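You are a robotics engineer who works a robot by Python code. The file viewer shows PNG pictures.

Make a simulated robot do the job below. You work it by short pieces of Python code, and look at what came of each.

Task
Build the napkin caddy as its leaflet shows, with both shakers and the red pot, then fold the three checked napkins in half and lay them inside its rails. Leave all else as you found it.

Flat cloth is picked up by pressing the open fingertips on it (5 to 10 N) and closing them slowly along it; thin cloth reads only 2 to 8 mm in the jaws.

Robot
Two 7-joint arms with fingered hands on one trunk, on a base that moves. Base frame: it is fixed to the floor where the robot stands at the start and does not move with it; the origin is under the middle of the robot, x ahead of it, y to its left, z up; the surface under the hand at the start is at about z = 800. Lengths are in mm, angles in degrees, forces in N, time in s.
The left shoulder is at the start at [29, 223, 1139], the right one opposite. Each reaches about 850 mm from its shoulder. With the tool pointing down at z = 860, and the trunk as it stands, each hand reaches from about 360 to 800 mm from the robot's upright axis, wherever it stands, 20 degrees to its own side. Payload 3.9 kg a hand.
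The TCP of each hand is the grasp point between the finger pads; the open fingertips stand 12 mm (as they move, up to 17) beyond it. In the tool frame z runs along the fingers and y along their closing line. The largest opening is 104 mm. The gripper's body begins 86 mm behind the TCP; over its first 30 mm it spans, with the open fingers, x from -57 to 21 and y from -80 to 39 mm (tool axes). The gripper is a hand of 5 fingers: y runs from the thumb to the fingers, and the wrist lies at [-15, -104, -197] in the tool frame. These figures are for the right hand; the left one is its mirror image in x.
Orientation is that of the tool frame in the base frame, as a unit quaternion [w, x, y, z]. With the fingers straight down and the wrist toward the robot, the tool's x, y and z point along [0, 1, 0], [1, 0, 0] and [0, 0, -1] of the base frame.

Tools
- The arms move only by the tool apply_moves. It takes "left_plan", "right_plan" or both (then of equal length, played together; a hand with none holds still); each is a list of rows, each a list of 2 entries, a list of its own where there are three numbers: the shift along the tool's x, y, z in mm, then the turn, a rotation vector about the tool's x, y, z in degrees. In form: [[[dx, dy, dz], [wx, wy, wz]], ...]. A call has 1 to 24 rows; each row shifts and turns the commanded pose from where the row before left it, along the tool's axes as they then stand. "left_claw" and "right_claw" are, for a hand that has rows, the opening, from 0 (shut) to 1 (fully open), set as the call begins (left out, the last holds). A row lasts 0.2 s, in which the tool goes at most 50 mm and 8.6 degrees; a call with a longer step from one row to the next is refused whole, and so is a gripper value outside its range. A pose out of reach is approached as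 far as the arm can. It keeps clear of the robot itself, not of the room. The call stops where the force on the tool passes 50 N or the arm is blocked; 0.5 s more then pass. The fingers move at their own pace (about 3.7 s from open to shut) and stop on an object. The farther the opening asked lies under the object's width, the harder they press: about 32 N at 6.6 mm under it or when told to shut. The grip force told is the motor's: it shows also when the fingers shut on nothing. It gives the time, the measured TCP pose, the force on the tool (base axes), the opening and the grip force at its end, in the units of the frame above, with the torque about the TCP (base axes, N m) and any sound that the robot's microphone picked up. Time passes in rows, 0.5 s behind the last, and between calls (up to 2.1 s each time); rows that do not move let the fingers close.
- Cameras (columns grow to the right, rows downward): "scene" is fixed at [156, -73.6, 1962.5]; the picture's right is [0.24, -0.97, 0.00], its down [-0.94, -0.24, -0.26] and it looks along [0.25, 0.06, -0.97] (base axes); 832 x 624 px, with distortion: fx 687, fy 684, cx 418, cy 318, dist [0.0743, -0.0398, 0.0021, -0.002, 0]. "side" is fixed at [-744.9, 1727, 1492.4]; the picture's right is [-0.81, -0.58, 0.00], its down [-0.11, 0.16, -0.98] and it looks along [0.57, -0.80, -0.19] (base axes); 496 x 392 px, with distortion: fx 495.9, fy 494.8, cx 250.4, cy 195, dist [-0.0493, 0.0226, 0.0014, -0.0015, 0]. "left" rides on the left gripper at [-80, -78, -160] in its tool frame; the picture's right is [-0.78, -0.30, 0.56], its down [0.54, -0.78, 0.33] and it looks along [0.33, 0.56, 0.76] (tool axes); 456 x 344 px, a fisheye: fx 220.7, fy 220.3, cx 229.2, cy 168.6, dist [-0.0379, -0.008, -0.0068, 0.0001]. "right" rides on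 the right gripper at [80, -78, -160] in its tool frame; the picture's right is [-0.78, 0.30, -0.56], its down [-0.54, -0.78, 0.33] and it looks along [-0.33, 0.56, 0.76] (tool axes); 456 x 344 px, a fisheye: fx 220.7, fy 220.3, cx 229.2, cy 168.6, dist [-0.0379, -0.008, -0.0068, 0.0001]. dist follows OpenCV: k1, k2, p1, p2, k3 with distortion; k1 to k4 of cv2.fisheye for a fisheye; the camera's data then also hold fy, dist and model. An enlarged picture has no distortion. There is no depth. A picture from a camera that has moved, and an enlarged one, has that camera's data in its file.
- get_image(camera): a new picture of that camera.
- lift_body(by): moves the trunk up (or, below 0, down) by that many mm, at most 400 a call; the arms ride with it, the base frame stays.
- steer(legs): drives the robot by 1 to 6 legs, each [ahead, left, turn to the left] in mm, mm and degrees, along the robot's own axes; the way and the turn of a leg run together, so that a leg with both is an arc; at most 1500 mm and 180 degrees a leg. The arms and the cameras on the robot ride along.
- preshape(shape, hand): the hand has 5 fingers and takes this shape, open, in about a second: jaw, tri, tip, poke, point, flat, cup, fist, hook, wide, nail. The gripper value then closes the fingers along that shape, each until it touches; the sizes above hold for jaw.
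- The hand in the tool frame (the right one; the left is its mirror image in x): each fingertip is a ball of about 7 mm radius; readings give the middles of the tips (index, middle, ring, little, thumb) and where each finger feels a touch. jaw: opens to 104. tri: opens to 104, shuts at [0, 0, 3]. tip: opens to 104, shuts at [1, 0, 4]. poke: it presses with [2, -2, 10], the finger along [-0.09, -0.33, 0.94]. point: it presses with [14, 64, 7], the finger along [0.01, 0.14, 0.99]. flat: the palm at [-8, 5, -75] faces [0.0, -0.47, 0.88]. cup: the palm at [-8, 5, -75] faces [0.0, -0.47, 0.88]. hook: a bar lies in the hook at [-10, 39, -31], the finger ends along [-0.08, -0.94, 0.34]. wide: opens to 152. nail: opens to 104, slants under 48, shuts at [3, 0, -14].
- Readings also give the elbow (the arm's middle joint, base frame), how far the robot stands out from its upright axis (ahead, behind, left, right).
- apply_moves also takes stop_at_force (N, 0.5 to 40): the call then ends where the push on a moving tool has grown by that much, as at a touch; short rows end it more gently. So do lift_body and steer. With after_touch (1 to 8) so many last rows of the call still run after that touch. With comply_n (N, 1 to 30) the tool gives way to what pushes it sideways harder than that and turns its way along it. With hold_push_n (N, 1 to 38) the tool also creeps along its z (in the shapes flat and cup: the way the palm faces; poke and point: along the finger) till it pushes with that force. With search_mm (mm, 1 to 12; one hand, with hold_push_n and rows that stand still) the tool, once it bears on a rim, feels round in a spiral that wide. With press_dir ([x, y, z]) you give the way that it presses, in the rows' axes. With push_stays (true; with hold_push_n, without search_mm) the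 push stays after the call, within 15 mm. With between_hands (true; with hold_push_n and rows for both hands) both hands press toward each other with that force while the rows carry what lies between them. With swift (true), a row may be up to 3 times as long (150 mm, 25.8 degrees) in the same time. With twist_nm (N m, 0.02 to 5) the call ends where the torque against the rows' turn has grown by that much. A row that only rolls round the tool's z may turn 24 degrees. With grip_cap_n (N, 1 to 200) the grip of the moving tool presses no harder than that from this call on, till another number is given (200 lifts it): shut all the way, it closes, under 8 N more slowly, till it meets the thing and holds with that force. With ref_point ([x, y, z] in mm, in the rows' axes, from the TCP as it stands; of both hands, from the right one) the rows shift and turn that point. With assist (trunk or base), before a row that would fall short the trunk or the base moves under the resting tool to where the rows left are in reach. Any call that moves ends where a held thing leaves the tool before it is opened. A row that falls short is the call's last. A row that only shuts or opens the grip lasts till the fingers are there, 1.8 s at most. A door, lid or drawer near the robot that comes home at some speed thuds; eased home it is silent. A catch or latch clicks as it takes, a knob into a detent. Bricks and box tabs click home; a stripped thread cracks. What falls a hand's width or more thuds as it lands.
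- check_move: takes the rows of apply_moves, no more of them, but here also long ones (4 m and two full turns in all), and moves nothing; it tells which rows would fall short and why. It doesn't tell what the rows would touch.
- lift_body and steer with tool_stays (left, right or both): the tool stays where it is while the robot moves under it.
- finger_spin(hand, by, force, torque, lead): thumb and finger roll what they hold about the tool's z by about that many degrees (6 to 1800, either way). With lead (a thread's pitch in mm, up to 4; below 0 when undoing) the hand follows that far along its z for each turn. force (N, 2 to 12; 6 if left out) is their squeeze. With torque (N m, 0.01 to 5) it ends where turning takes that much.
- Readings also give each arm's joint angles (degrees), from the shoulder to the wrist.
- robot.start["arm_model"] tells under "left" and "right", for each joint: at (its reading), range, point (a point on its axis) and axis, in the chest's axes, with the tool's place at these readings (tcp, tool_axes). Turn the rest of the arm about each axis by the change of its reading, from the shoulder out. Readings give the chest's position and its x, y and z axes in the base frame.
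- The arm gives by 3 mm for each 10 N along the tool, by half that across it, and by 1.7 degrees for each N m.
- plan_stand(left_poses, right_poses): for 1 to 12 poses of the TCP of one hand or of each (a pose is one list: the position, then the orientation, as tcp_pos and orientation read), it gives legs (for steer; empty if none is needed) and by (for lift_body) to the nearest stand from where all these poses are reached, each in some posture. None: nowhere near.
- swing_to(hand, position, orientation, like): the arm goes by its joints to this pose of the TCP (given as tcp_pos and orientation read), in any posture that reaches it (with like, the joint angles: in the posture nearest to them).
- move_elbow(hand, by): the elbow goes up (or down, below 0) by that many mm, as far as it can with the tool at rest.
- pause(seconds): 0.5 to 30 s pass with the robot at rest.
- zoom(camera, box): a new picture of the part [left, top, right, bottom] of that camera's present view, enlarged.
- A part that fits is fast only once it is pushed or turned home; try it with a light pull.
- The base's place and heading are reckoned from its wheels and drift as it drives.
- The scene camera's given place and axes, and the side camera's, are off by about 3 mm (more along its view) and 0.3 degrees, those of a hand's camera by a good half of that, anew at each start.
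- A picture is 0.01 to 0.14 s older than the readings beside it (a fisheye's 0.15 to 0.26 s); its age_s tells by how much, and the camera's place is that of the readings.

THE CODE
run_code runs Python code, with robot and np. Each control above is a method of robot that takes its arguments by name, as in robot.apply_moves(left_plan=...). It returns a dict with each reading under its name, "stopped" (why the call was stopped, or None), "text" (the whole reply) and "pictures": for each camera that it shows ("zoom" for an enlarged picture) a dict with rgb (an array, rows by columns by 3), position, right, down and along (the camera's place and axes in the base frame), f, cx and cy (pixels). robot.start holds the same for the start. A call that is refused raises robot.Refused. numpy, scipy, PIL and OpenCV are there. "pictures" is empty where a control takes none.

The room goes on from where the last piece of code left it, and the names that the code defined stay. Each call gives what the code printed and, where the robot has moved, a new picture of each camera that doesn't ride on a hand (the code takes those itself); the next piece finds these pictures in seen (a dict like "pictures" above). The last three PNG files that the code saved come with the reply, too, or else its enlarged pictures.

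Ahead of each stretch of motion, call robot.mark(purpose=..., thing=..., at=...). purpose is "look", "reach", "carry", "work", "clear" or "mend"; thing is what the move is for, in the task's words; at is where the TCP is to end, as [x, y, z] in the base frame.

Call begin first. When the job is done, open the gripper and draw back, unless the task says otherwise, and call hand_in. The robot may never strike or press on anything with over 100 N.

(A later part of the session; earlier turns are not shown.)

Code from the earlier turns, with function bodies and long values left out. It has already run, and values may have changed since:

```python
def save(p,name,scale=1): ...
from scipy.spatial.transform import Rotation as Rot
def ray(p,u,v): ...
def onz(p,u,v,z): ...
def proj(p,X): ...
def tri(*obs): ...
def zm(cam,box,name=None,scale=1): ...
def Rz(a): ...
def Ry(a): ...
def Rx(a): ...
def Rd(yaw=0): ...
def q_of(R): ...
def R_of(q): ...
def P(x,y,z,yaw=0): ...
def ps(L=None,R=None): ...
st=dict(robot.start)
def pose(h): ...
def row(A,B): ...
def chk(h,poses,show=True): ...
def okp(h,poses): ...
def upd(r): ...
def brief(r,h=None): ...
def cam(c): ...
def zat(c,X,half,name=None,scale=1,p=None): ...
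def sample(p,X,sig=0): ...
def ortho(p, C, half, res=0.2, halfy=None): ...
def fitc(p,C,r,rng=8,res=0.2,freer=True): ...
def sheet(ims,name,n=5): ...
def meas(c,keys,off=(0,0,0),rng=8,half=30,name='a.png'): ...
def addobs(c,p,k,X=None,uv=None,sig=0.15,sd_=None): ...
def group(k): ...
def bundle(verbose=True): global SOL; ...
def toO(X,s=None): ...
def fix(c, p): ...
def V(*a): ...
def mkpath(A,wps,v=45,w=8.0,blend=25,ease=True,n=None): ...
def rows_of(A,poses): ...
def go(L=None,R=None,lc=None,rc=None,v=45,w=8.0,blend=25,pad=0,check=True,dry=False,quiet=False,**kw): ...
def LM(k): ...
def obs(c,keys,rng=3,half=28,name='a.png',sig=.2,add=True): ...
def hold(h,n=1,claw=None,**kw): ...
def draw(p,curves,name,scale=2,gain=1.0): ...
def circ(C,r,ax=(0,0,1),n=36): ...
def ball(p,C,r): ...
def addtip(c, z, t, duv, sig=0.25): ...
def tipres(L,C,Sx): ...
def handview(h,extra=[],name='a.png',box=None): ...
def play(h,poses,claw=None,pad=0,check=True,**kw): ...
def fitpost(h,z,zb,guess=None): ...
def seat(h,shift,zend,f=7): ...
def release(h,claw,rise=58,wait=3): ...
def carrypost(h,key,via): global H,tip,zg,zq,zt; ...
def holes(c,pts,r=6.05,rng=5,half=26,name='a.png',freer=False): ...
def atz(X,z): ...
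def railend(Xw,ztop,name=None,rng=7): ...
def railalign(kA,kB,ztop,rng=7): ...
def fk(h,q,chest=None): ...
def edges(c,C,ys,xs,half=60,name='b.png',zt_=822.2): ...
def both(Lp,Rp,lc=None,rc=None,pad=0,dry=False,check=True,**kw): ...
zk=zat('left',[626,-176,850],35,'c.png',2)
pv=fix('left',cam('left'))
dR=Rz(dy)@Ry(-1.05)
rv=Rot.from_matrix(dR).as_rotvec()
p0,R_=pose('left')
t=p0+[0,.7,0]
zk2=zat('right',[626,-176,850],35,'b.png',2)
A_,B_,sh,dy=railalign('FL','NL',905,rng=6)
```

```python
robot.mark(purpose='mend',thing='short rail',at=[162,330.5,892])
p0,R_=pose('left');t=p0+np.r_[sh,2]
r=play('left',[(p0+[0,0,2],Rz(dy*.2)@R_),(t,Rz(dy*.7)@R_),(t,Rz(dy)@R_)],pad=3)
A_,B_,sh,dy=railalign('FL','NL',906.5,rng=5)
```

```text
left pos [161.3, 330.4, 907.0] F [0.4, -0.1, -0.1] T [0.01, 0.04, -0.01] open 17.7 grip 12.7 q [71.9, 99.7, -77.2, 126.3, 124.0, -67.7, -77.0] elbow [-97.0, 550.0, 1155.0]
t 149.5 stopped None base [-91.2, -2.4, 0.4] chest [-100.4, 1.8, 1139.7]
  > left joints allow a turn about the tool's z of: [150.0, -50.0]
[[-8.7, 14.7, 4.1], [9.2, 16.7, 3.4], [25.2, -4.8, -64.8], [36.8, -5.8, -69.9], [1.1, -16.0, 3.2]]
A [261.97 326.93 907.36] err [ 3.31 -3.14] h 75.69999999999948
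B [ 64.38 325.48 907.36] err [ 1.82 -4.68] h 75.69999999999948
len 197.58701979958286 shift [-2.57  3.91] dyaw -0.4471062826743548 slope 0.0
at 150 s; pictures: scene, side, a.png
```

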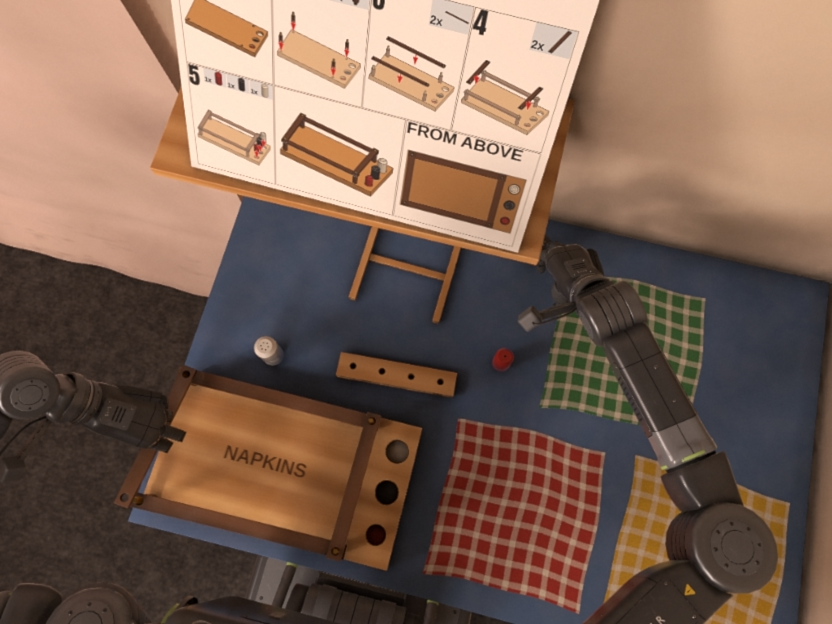

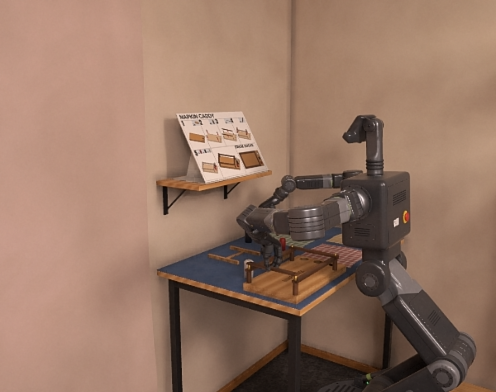

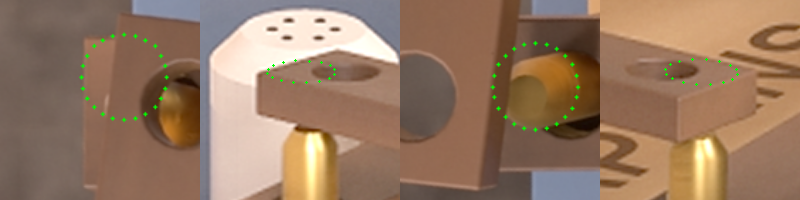

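```python
for i in range(3):
    r=upd(robot.pause(seconds=0.6));print(r['time'],r['left_fingertips'],r['left_gripper_force'],r['left_opening'],r['left_wrist_force'])
A_,B_,sh,dy=railalign('FL','NL',906.5,rng=16)
```

```text
150.1 [[-7.5, 15.9, 4.0], [9.2, 16.7, 3.4], [25.2, -4.8, -64.8], [36.8, -5.8, -69.9], [1.1, -16.0, 3.2]] 12.3 18.6 [0.4, -0.1, 0.0]
150.7 [[-7.5, 15.9, 4.0], [8.6, 14.9, 3.2], [25.2, -4.8, -64.8], [36.8, -5.8, -69.9], [0.4, -17.0, 3.0]] 12.0 18.8 [0.4, -0.1, -0.2]
151.3 [[-7.5, 15.9, 4.0], [8.6, 14.9, 3.2], [25.2, -4.8, -64.8], [36.8, -5.8, -69.9], [0.4, -17.0, 3.0]] 11.8 18.8 [0.5, -0.1, -0.2]
A [257.57 324.63 908.16] err [-1.08 -5.44] h 76.49999999999943
B [ 63.13 320.12 908.16] err [  0.56 -10.04] h 76.49999999999943
len 194.49385647666452 shift [0.26 7.74] dyaw -1.3550987104163141 slope 0.0
at 151 s; pictures: scene, side, a.png
```

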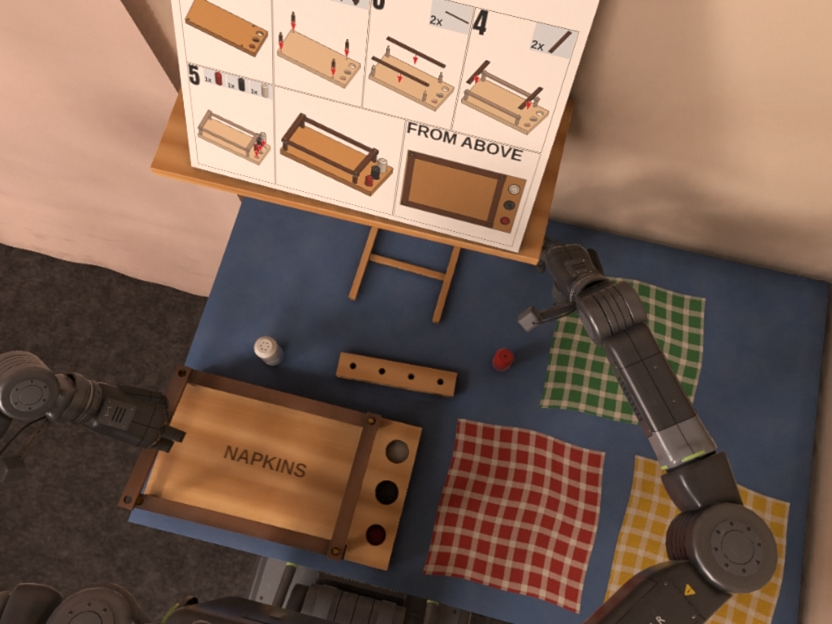

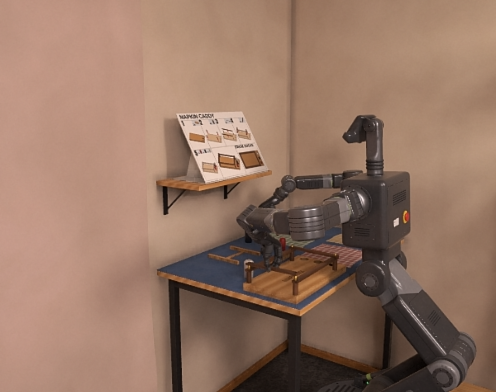

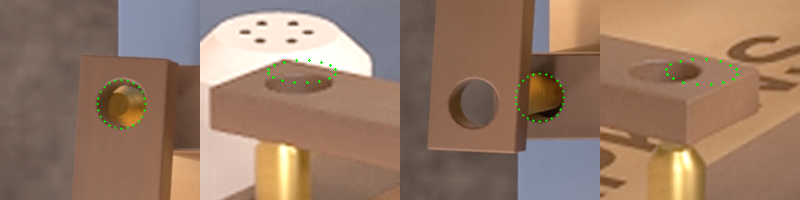

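```python
def railalign(kA,kB,ztop,rng=7,gA=(0,0),gB=(0,0)):
    zb=SOL['L'][kA][2];pa,pb=SOL['L'][kA],SOL['L'][kB]
    A,va=railend(atz(pa+np.r_[gA,0],ztop+zb-830),ztop+zb-830,rng=rng);B,vb=railend(atz(pb+np.r_[gB,0],ztop+zb-830),ztop+zb-830,rng=rng)
    sheet(va+vb,'a.png',4)
    print('A',A,'err',(A-pa)[:2],'h',A[2]-zb);print('B',B,'err',(B-pb)[:2],'h',B[2]-zb)
    d=A-B;e=pa-pb;dy=(np.degrees(np.arctan2(e[1],e[0])-np.arctan2(d[1],d[0]))+180)%360-180
    print('len',np.linalg.norm(d),'shift',((pa+pb-A-B)/2)[:2],'dyaw',dy,'slope',np.degrees(d[2]/np.linalg.norm(d)))
    return A,B,((pa+pb-A-B)/2)[:2],dy
A_,B_,sh,dy=railalign('FL','NL',906,rng=3,gA=(-1,-5),gB=(-.7,6.3))
zq=zat('side',[160,330,880],45,'c.png',2)
zt=handview('left',box=[170,160,300,290],name='b.png')
```

```text
A [257.34 324.97 908.06] err [-1.31 -5.11] h 76.39999999999952
B [ 61.82 335.   912.86] err [-0.75  4.85] h 81.19999999999925
len 195.84215352010295 shift [1.03 0.13] dyaw 2.913979731008567 slope -1.4042928793394271
at 151 s; pictures: a.png, c.png, b.png
```

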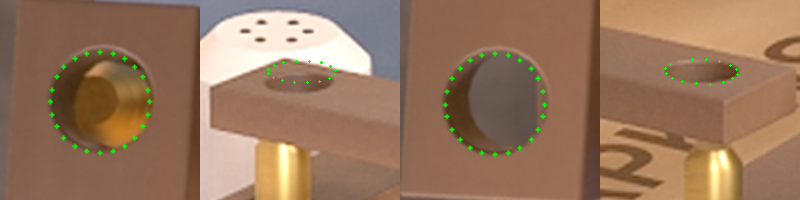

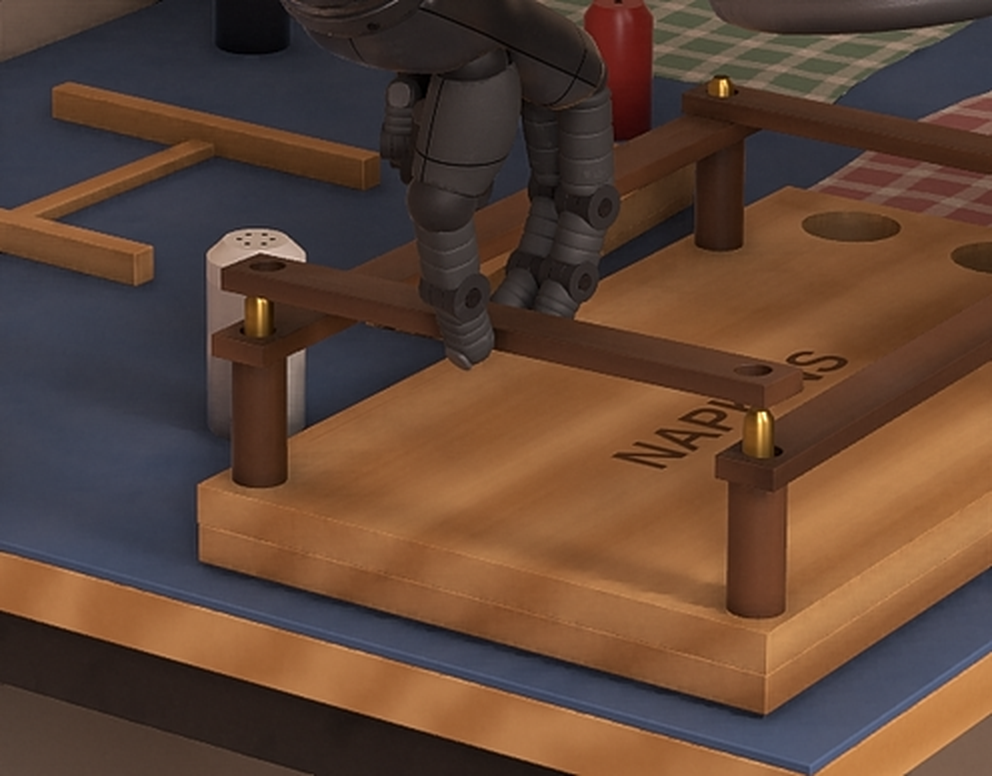

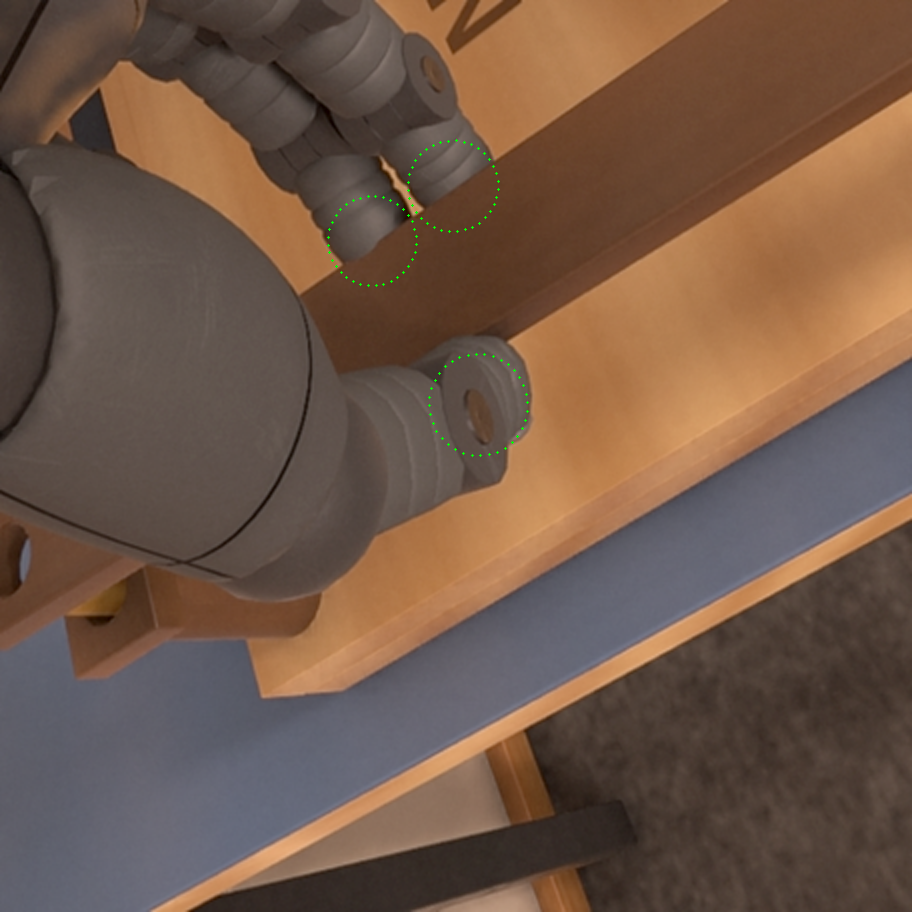

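```python
print(st.get('left_touch'))
p0,R_=pose('left');dR=Rz(2.85)@Ry(-1.85);t=p0+[1,-.2,0]
rv=Rot.from_matrix(dR).as_rotvec()
r=play('left',[((p0+t)/2+[0,0,.5],Rot.from_rotvec(rv/2).as_matrix()@R_),(t,dR@R_)],pad=3);print(r['left_touch'])
A_,B_,sh,dy=railalign('FL','NL',908,rng=4)
```

```text
[[-8.3, 11.6, 4.6], [7.4, 11.1, 3.7], None, None, [-0.2, -11.5, 3.1]]
left pos [162.9, 329.5, 906.9] F [0.4, 0.0, 0.0] T [0.02, 0.04, -0.02] open 18.8 grip 12.2 q [71.8, 101.8, -77.7, 128.1, 123.2, -63.9, -76.4] elbow [-108.0, 549.0, 1159.0]
t 152.4 stopped None base [-91.2, -2.4, 0.4] chest [-100.3, 1.8, 1139.7]
  > left joints allow a turn about the tool's z of: [160.0, -50.0]
[[-7.5, 15.9, 4.0], [8.6, 14.9, 3.2], [25.2, -4.8, -64.8], [36.8, -5.8, -69.9], [0.4, -17.0, 3.0]]
[[-7.9, 11.0, 3.7], [7.7, 11.7, 2.5], None, None, [0.7, -10.1, 3.6]]
A [259.44 329.65 908.46] err [ 0.79 -0.43] h 76.79999999999961
B [ 63.19 329.2  909.66] err [ 0.63 -0.96] h 77.99999999999943
len 196.2455657543512 shift [-0.71  0.69] dyaw -0.1544575990346857 slope -0.3503515361042695
at 152 s; pictures: scene, side, a.png
```

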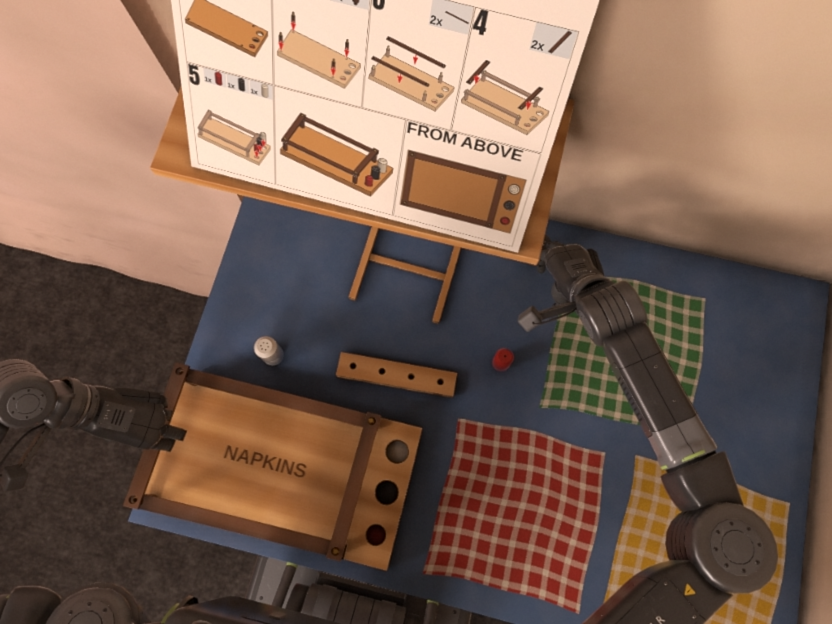

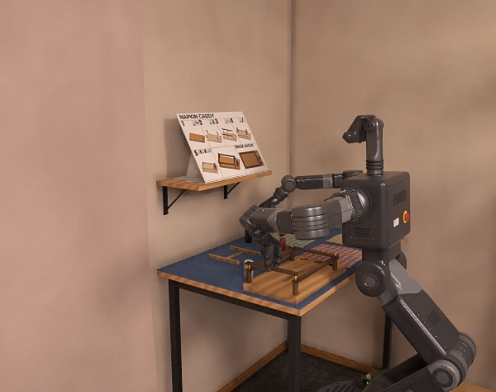

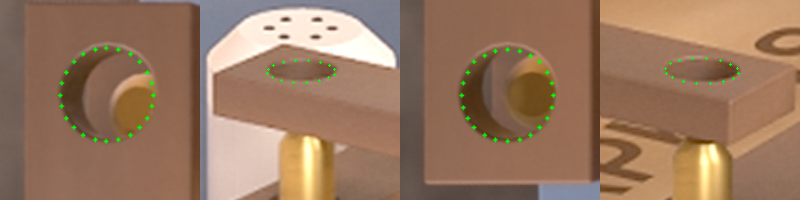

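```python
robot.mark(purpose='carry',thing='short rail',at=[162.3,330,890])
p0,R_=pose('left');t=p0+[-.6,.5,0]
r=play('left',[(atz(t,z),R_) for z in(903,899.5,896,893,890.5,888.5,887.5)],stop_at_force=3.5)
zq=zat('side',[160,330,880],45,'c.png',2)
```

```text
left pos [161.9, 330.6, 889.8] F [0.1, -0.2, 1.5] T [-0.03, 0.04, 0.0] open 18.0 grip 12.2 q [70.1, 101.4, -79.8, 127.5, 122.1, -61.3, -78.4] elbow [-105.0, 549.0, 1159.0]
t 154.4 stopped stopped in row 7 (left hand): the force on the tool changed by as much as was asked; the commanded pose now lies on the row's line, as far along as the tool got base [-91.2, -2.4, 0.4] chest [-100.5, 1.6, 1139.7]
  > left joints allow a turn about the tool's z of: [160.0, -50.0]
  > stopped in row 7 (left hand): the force on the tool changed by as much as was asked; the commanded pose now lies on the row's line, as far along as the tool got
[[-9.2, 14.9, 4.2], [8.7, 15.5, 2.6], [25.2, -4.8, -64.8], [36.8, -5.8, -69.9], [0.4, -17.0, 3.0]]
at 154 s; pictures: scene, side, c.png
```

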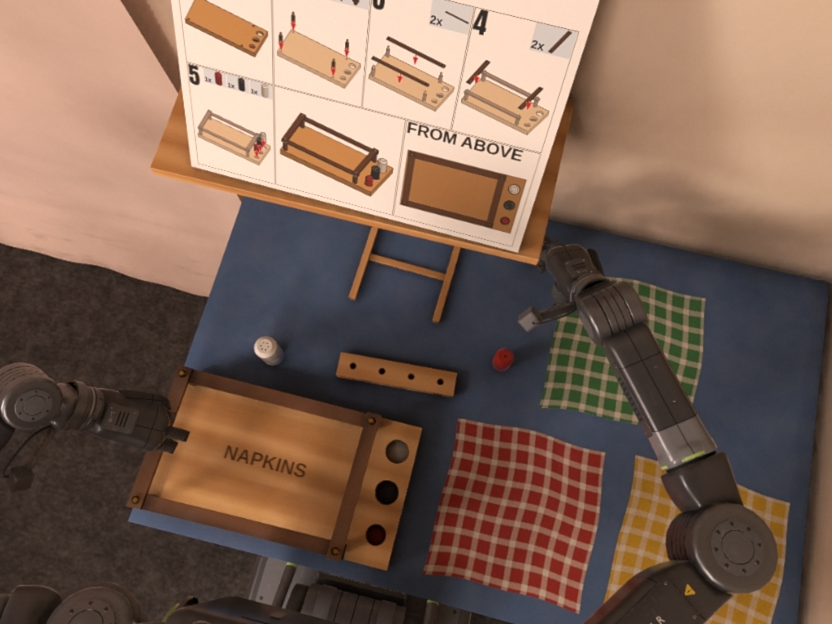

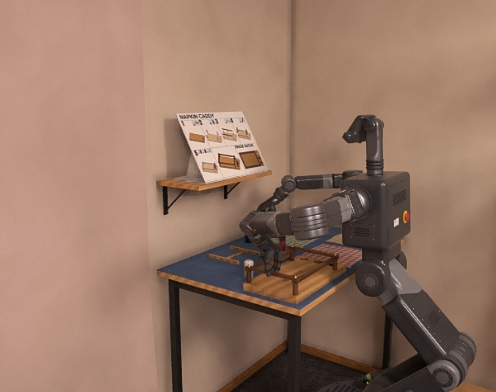

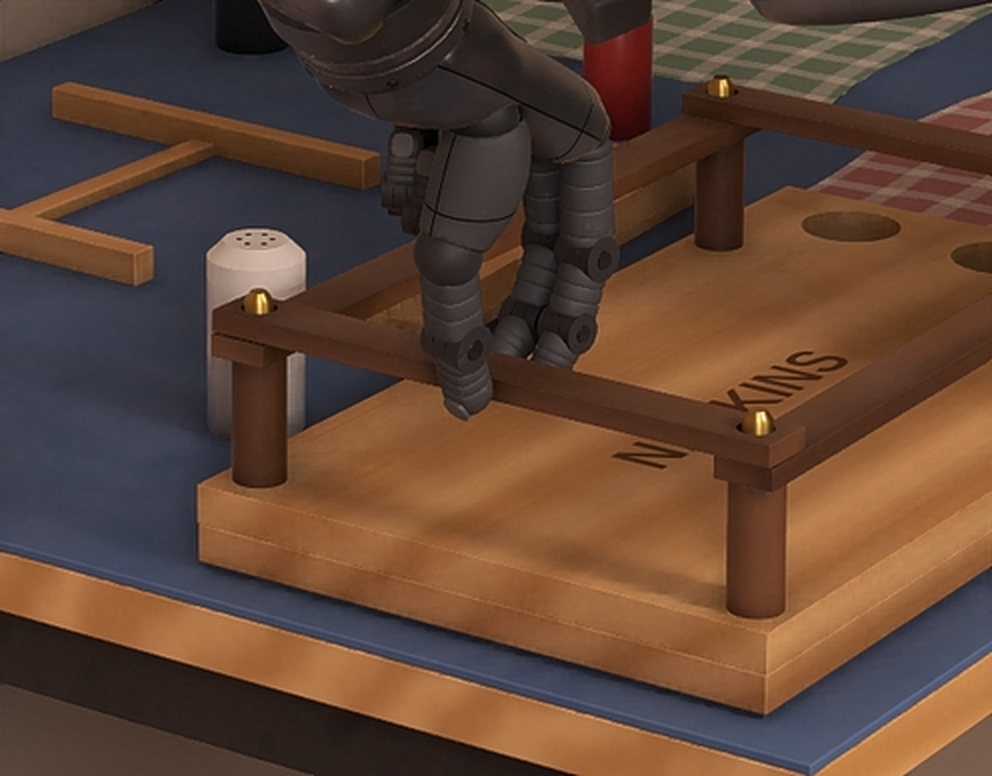

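```python
robot.mark(purpose='clear',thing='short rail',at=[162,330,920])
p0,R_=pose('left')
r=play('left',[(p0+[0,0,dz],R_) for dz in(0,0,0,10,30)],claw=0.5,pad=2)
zw=fix('scene',zat('scene',[336,227,850],60,'a.png'));zr_=fix('scene',zat('scene',[416,-157,840],60,'b.png'))
zq=fix('side',zat('side',[380,40,840],32,'c.png',2))
```

```text
left pos [161.6, 330.1, 919.7] F [0.3, 0.1, 0.1] T [0.0, 0.02, -0.01] open 51.6 grip 0.1 q [72.2, 102.5, -75.5, 128.4, 124.5, -65.7, -75.5] elbow [-112.0, 548.0, 1161.0]
t 157.2 stopped None base [-91.2, -2.4, 0.4] chest [-100.4, 1.8, 1139.7]
  > left joints allow a turn about the tool's z of: [160.0, -50.0]
[[-9.2, 33.0, 4.4], [8.8, 33.2, 3.8], [25.4, -7.1, -54.1], [36.7, -7.8, -62.5], [0.0, -34.3, 3.1]]
at 157 s; pictures: scene, side, a.png, b.png, c.png
```

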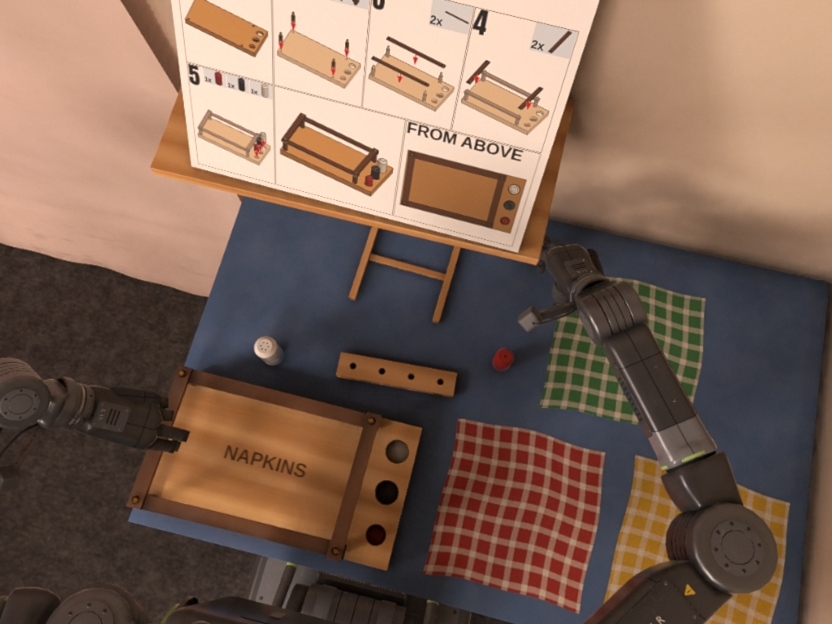

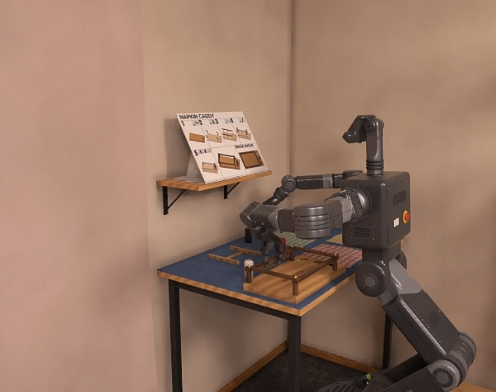

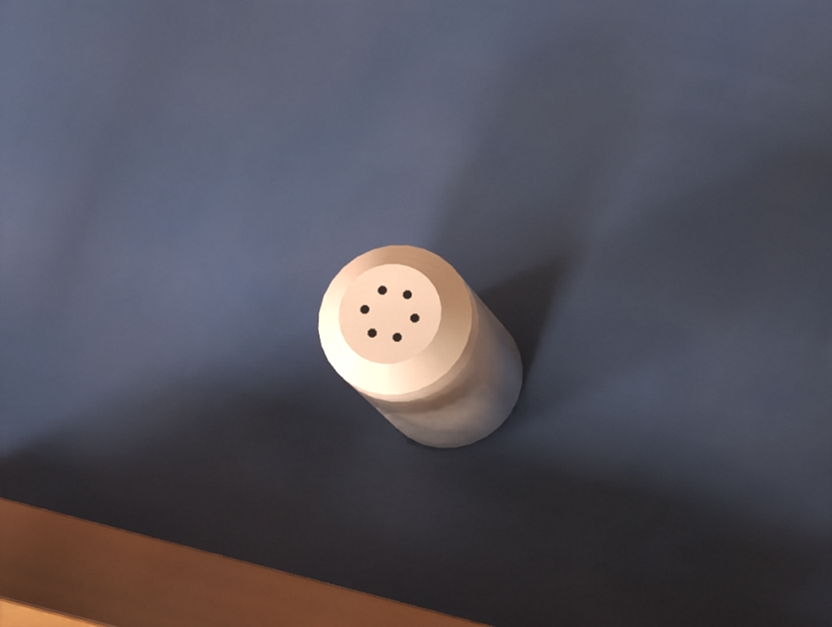

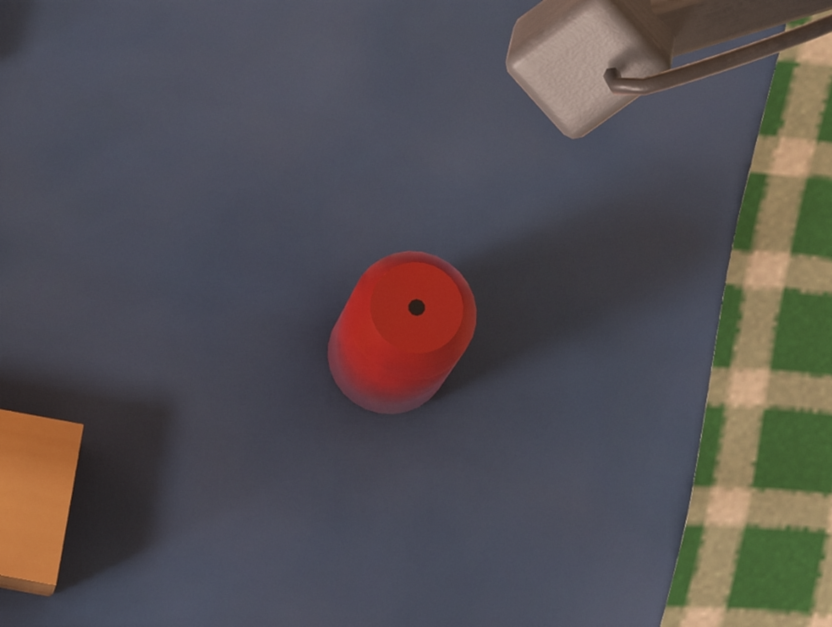

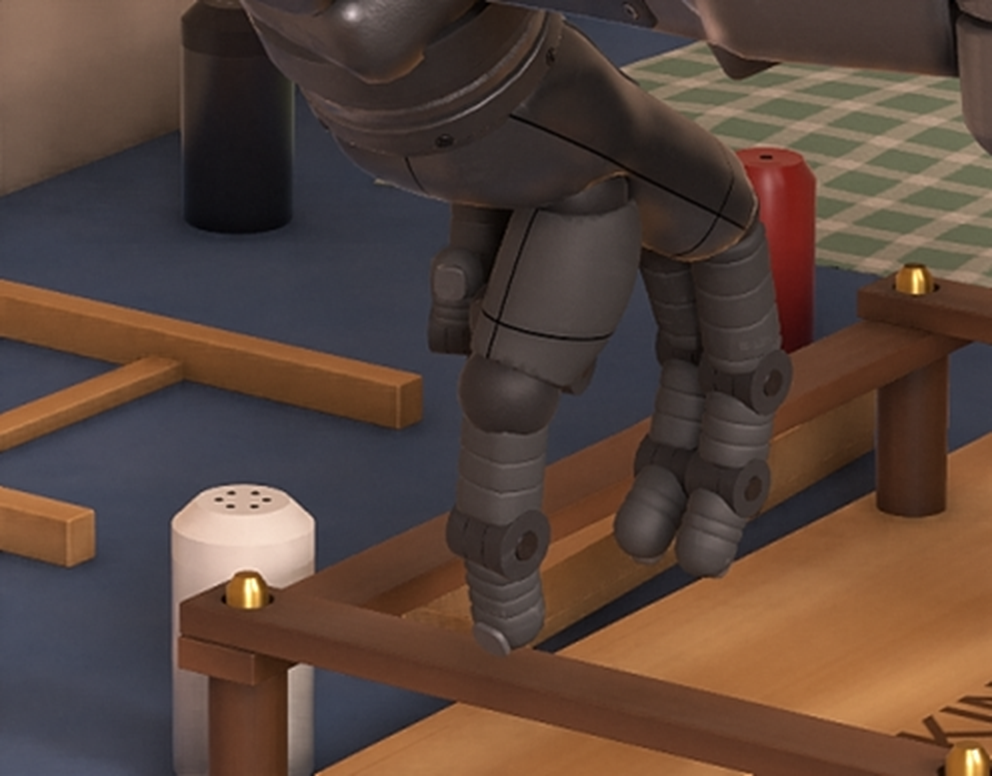

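```python
WT=tri((zw,389.6,313.6),(zq,242.5/2,498.5/2));RT=tri((zr_,416.5,307.3),(zq,765.5/2,156.5/2));print(WT,RT)
WT=WT[0];RT=RT[0]
c,rr,v1=fitc(zw,WT-[0,0,7],17,rng=1.5);print(c,rr);c,rr,v2=fitc(zw,atz(WT,801.5),17,rng=1.5);print(c,rr)
c,rr,v3=fitc(zr_,RT-[0,0,7],14.3,rng=1.5);print(c,rr);c,rr,v4=fitc(zr_,atz(RT,801.5),14.3,rng=1.5);print(c,rr)
zt_=WT[2]-1.4
BT=onz(fix('left',zk),455.5/2,699.5/2,zt_+1);print('black',BT)
c,rr,v5=fitc(fix('right',zk2),atz(BT,801),17,rng=4,freer=False);print(c)
sheet([v1,v2,v3,v4,v5],'a.png')
```

```text
(array([334.6, 224.9, 873.5]), [0.0, 0.0]) (array([ 416.9, -158. ,  859.3]), [0.1, 0.1])
[334.74 225.21 866.5 ] 18.061983751617944
[334.91 225.43 801.5 ] 18.0813329376499
[ 416.95 -158.07  852.3 ] 15.169433534632784
[ 417.4  -158.15  801.5 ] 15.168078353957334
black [ 624.04 -171.57  873.1 ]
[ 620.47 -168.64  801.  ]
at 157 s; pictures: a.png
```

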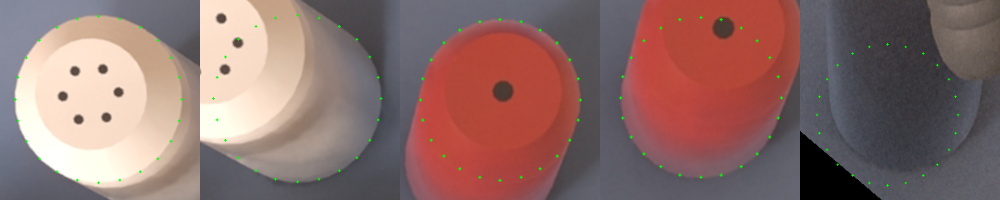

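```python
robot.mark(purpose='reach',thing='white shaker and black shaker',at=[336,225.6,862])
Lp=mkpath(pose('left'),[(V(200,310,930),Rd(-75)),(V(330,230,925),Rd(-22)),(V(336,225.6,898),Rd(-20))],v=35,w=7.5)
Rp=mkpath(pose('right'),[(V(622.5,-172,896),Rd(25))],n=len(Lp))
r=both(Lp,Rp,pad=3)
def shakerfit(h,X,r=18.05,rt=11.9,H=72,name=None,rng=5):
    z=fix(h,zat(h,X-[0,0,15],50))
    c1,_,v1=fitc(z,X,rt,rng=rng,freer=False);c2,_,v2=fitc(z,X-[0,0,7],r,rng=rng,freer=False);c3,_,v3=fitc(z,X-[0,0,H],r,rng=rng,freer=False)
    print(h,c1,c2,c3);return [v1,v2,v3]
v=shakerfit('left',V(336,225.6,872))+shakerfit('right',V(624,-171.6,872));sheet(v,'a.png',6)
save(cam('right'),'b.png',2)
```

```text
left pos [335.2, 225.5, 897.2] F [0.5, -0.2, 0.2] T [0.03, 0.07, 0.0] open 51.6 grip 0.1 q [72.0, 68.2, -73.5, 128.4, 56.9, -63.7, 43.5] elbow [67.0, 522.0, 1090.0]
right pos [622.8, -173.8, 895.9] F [-0.4, 0.0, 0.0] T [0.01, -0.06, -0.03] open 52.8 grip 0.1 q [87.7, 23.9, -84.3, 46.8, 85.4, -51.4, -2.6] elbow [247.0, -334.0, 1105.0]
t 160.9 stopped None base [-91.2, -2.4, 0.4] chest [-98.9, 1.6, 1139.0]
  > left joints allow a turn about the tool's z of: [210.0, -120.0]
  > right joints allow a turn about the tool's z of: [80.0, -20.0]
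[[-8.8, 32.9, 4.8], [8.8, 33.2, 3.8], [25.4, -7.1, -54.1], [36.7, -7.8, -62.5], [0.0, -34.3, 3.1]] [[8.0, 33.3, 4.6], [-7.3, 33.8, 3.4], [-25.3, -6.3, -56.3], [-36.1, -7.9, -61.6], [-1.0, -34.3, 3.1]]
left [335.22 226.18 872.  ] [335.68 226.43 865.  ] [335.19 226.36 800.  ]
right [ 620.93 -167.62  872.  ] [ 628.98 -175.58  865.  ] [ 625.03 -171.63  800.  ]
at 161 s; pictures: scene, side, a.png, b.png
```

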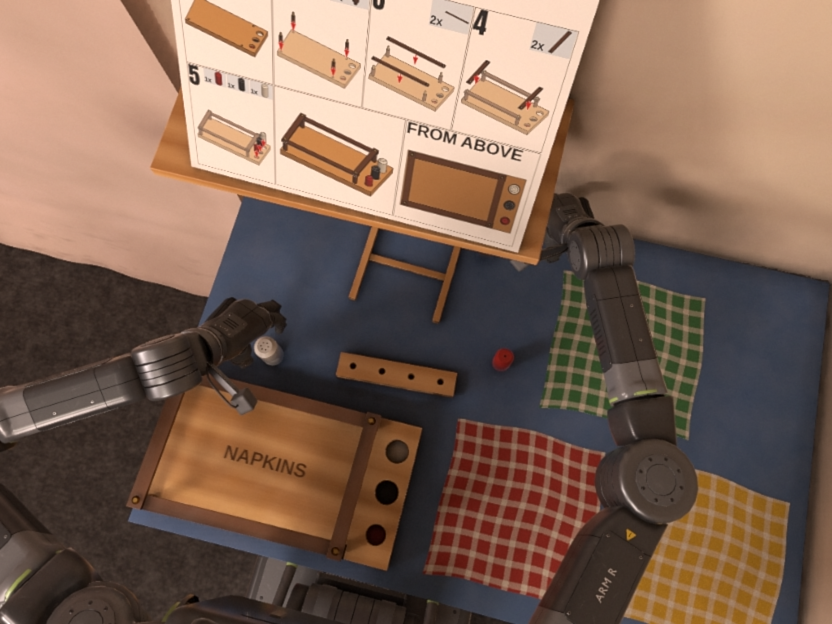

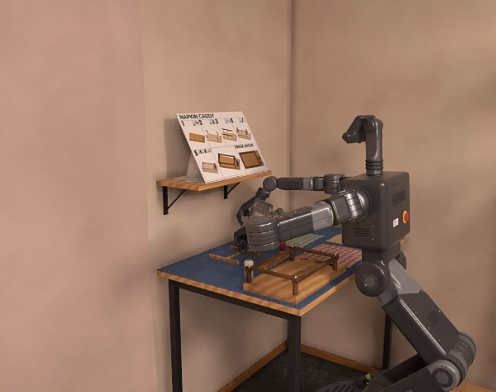

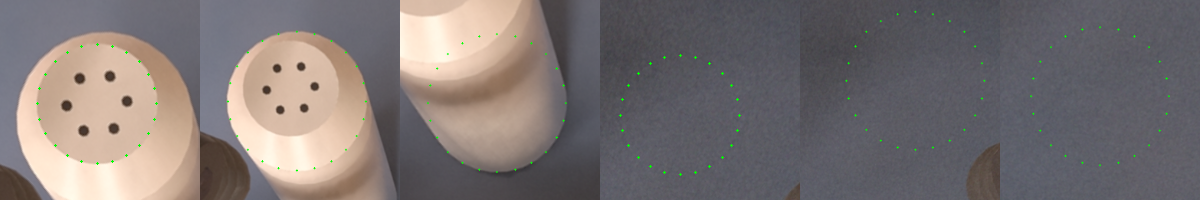

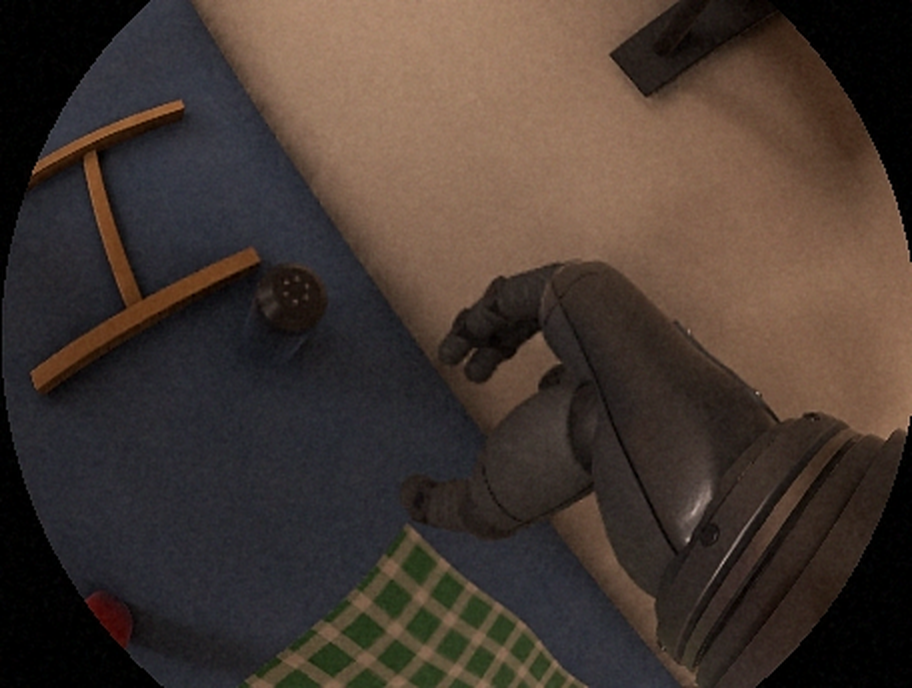

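```python
pr=fix('right',cam('right'));print(pr['position'],pr['age_s'])
print([onz(pr,297/2,292/2,z) for z in(860,872,885)], onz(pr,272/2,340/2,800))
print('green corner',onz(pr,408/2,524/2,800),'rack end',onz(pr,255/2,255/2,814),onz(pr,182/2,107/2,814))
zk3=zm('right',[105,110,185,190],'a.png',2)
print(fix('left',zk)['position'],fix('right',zk2)['position'])
print([onz(fix('left',zk),455.5/2,699.5/2,z) for z in(860,872,885)],'green corner',onz(fix('left',zk),628/2,788/2,800))
print([onz(fix('right',zk2),545/2,335/2,z) for z in(860,872,885)])
zq=zat('side',[622,-140,840],36,'b.png',2);zs_=zat('scene',[622,-140,840],60,'c.png')
```

```text
[ 518.19 -133.77 1057.78] 0.23
[array([615.73, -82.54, 860.  ]), array([609.81, -85.65, 872.  ]), array([603.4 , -89.02, 885.  ])] [611.98 -86.13 800.  ]
green corner [ 611.   -230.77  800.  ] rack end [627.27 -35.56 814.  ] [632.03 112.79 814.  ]
[ 530.46  -37.97 1020.79] [ 435.79 -161.77 1061.08]
[array([ 632.34, -183.42,  860.  ]), array([ 624.74, -172.56,  872.  ]), array([ 616.5, -160.8,  885. ])] green corner [ 611.21 -228.89  800.  ]
[array([ 638.26, -170.4 ,  860.  ]), array([ 626.18, -169.89,  872.  ]), array([ 613.09, -169.33,  885.  ])]
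at 161 s; pictures: a.png, b.png, c.png
```

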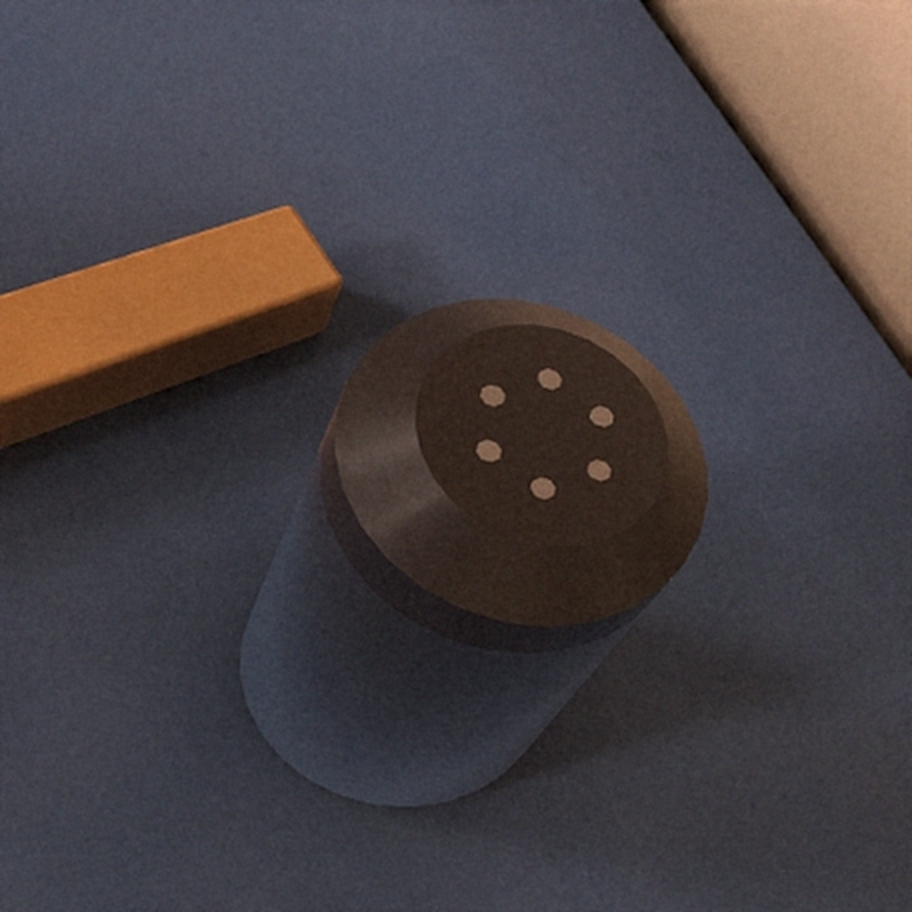

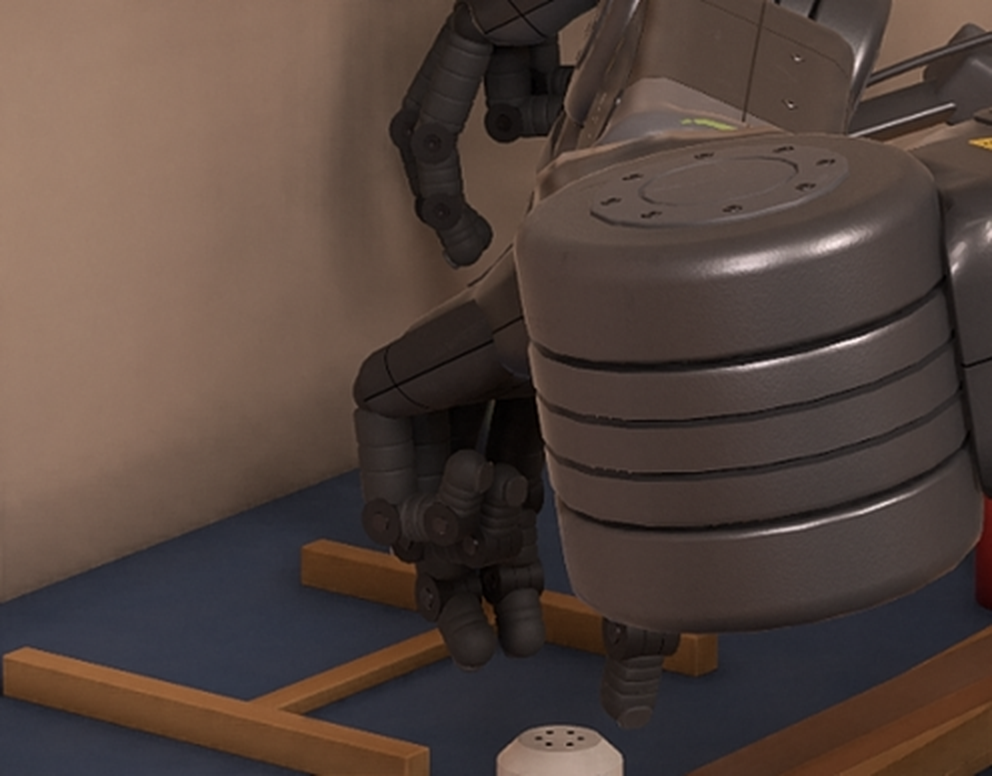

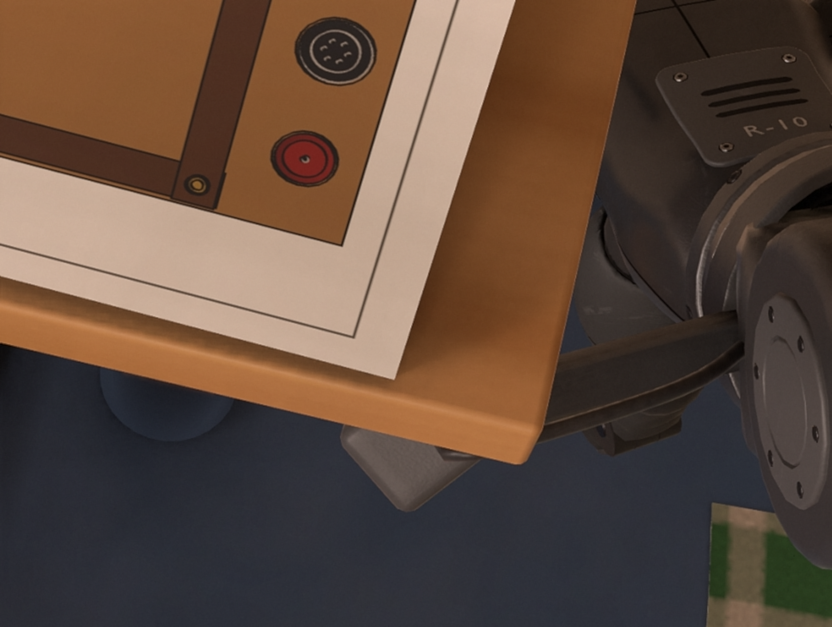

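```python
zf=fix('right',zk3);BT=onz(zf,544.5/2,432.5/2,872.5);print(BT)
c2,rr,v2=fitc(zf,BT-[0,0,7],18.05,rng=2);c3,rr3,v3=fitc(zf,atz(BT,800.5),18.05,rng=3);print(c2,rr,c3,rr3)
zb_=fix('side',zat('side',[450,46,1080],50))
zbr=fix('right',zm('right',[290,0,400,60],'a.png',2))
def ony(p,u,v,y):
    o,d=ray(p,u,v);return o+d*(y-o[1])/d[1]
print([ony(zb_,u/2,v/2,-95) for u,v in[(255,370),(390,245),(247,412)]])
def onx(p,u,v,x):
    o,d=ray(p,u,v);return o+d*(x-o[0])/d[0]
print('bracket corners',onx(pr,610/2,55/2,697),onx(pr,648/2,96/2,697))
print('wall',onz(pr,300/2,170/2,800),onz(pr,400/2,322/2,800))
pts,ax,tcp,TA=fk('right',st['right_joint angles']);print(pts[5],ax[5],tcp)
```

```text
[609.78 -84.77 872.5 ]
[610.23 -84.7  865.5 ] 18.160870113324904 [610.23 -85.03 800.5 ] 18.139931736514367
[array([ 693.86,  -95.  , 1042.75]), array([ 611.74,  -95.  , 1112.27]), array([ 699.09,  -95.  , 1021.31])]
bracket corners [ 697.    -85.9  1023.17] [ 697.   -108.64 1024.29]
wall [702.9   21.61 800.  ] [ 699.9  -121.88  800.  ]
[ 534.09 -232.3  1094.43] [ 0.39 -0.92 -0.03] [ 621.94 -174.1   897.05]
at 161 s; pictures: a.png
```

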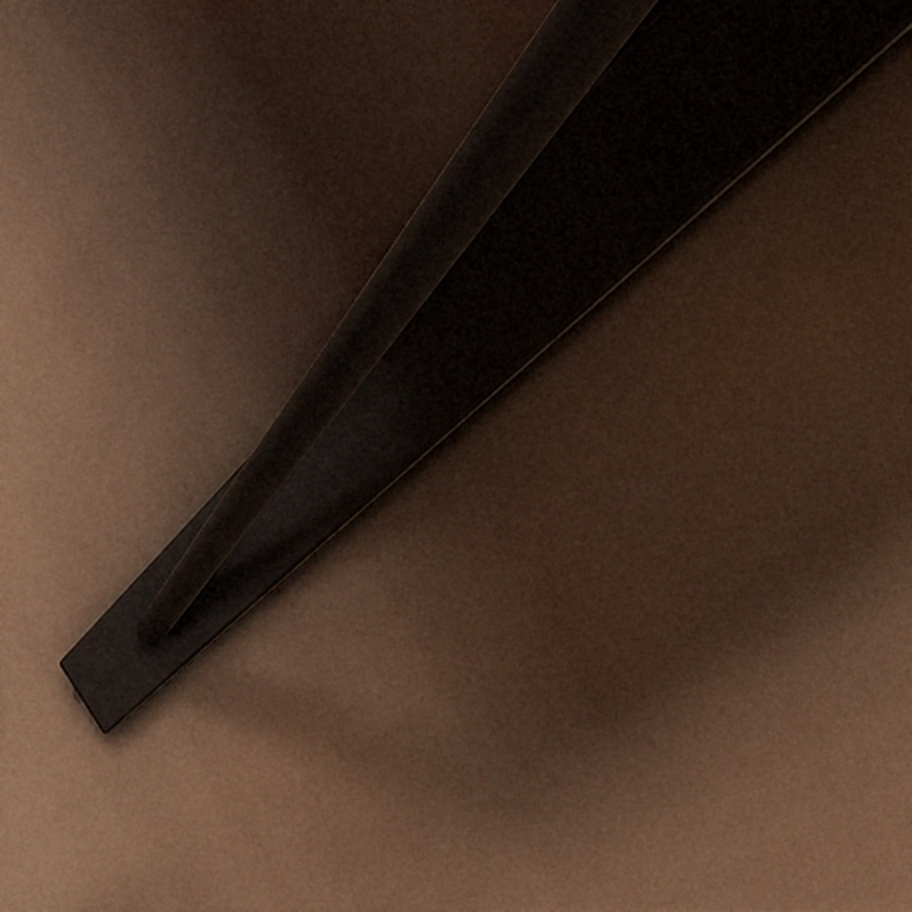

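```python
robot.mark(purpose='reach',thing='black shaker and white shaker',at=[609.5,-85.2,862])
Rp=mkpath(pose('right'),[(V(609.5,-85.2,891),Rd(22)),(V(609.5,-85.2,862),Rd(22))],v=22,blend=5)
Lp=mkpath(pose('left'),[(V(334.6,226.6,862),Rd(-20))],n=len(Rp))
r=both(Lp,Rp,pad=2)
v=shakerfit('left',V(335.3,226.3,872),rng=3)+shakerfit('right',V(610.2,-84.8,872.5),rng=3);sheet(v,'a.png',6)
handview('right',name='b.png',box=[170,150,290,270]);
```

```text
left pos [335.3, 226.4, 862.0] F [0.4, 0.0, -0.1] T [-0.01, 0.03, 0.0] open 51.6 grip 0.1 q [67.1, 67.6, -75.6, 127.3, 49.9, -59.9, 45.8] elbow [65.0, 521.0, 1078.0]
right pos [610.2, -84.6, 861.6] F [-0.1, -0.3, 0.2] T [0.05, -0.01, 0.01] open 52.8 grip 0.0 q [86.2, 16.2, -89.8, 50.1, 75.2, -47.9, 17.0] elbow [258.0, -292.0, 1095.0]
t 162.9 stopped None base [-91.2, -2.4, 0.4] chest [-99.1, 2.2, 1139.8]
  > left joints allow a turn about the tool's z of: [210.0, -120.0]
  > right joints allow a turn about the tool's z of: [70.0, -30.0]
[[-8.8, 32.9, 4.8], [8.8, 33.2, 3.8], [25.4, -7.1, -54.1], [36.7, -7.8, -62.5], [0.0, -34.3, 3.1]] [[8.0, 33.3, 4.6], [-7.3, 33.8, 3.4], [-25.3, -6.3, -56.3], [-36.1, -7.9, -61.6], [-1.0, -34.3, 3.1]]
left [335.25 226.53 872.  ] [335.74 226.9  865.  ] [335.26 226.68 800.  ]
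right [610.21 -84.91 872.5 ] [610.56 -84.96 865.5 ] [610.25 -85.23 800.5 ]
at 163 s; pictures: scene, side, a.png, b.png
```

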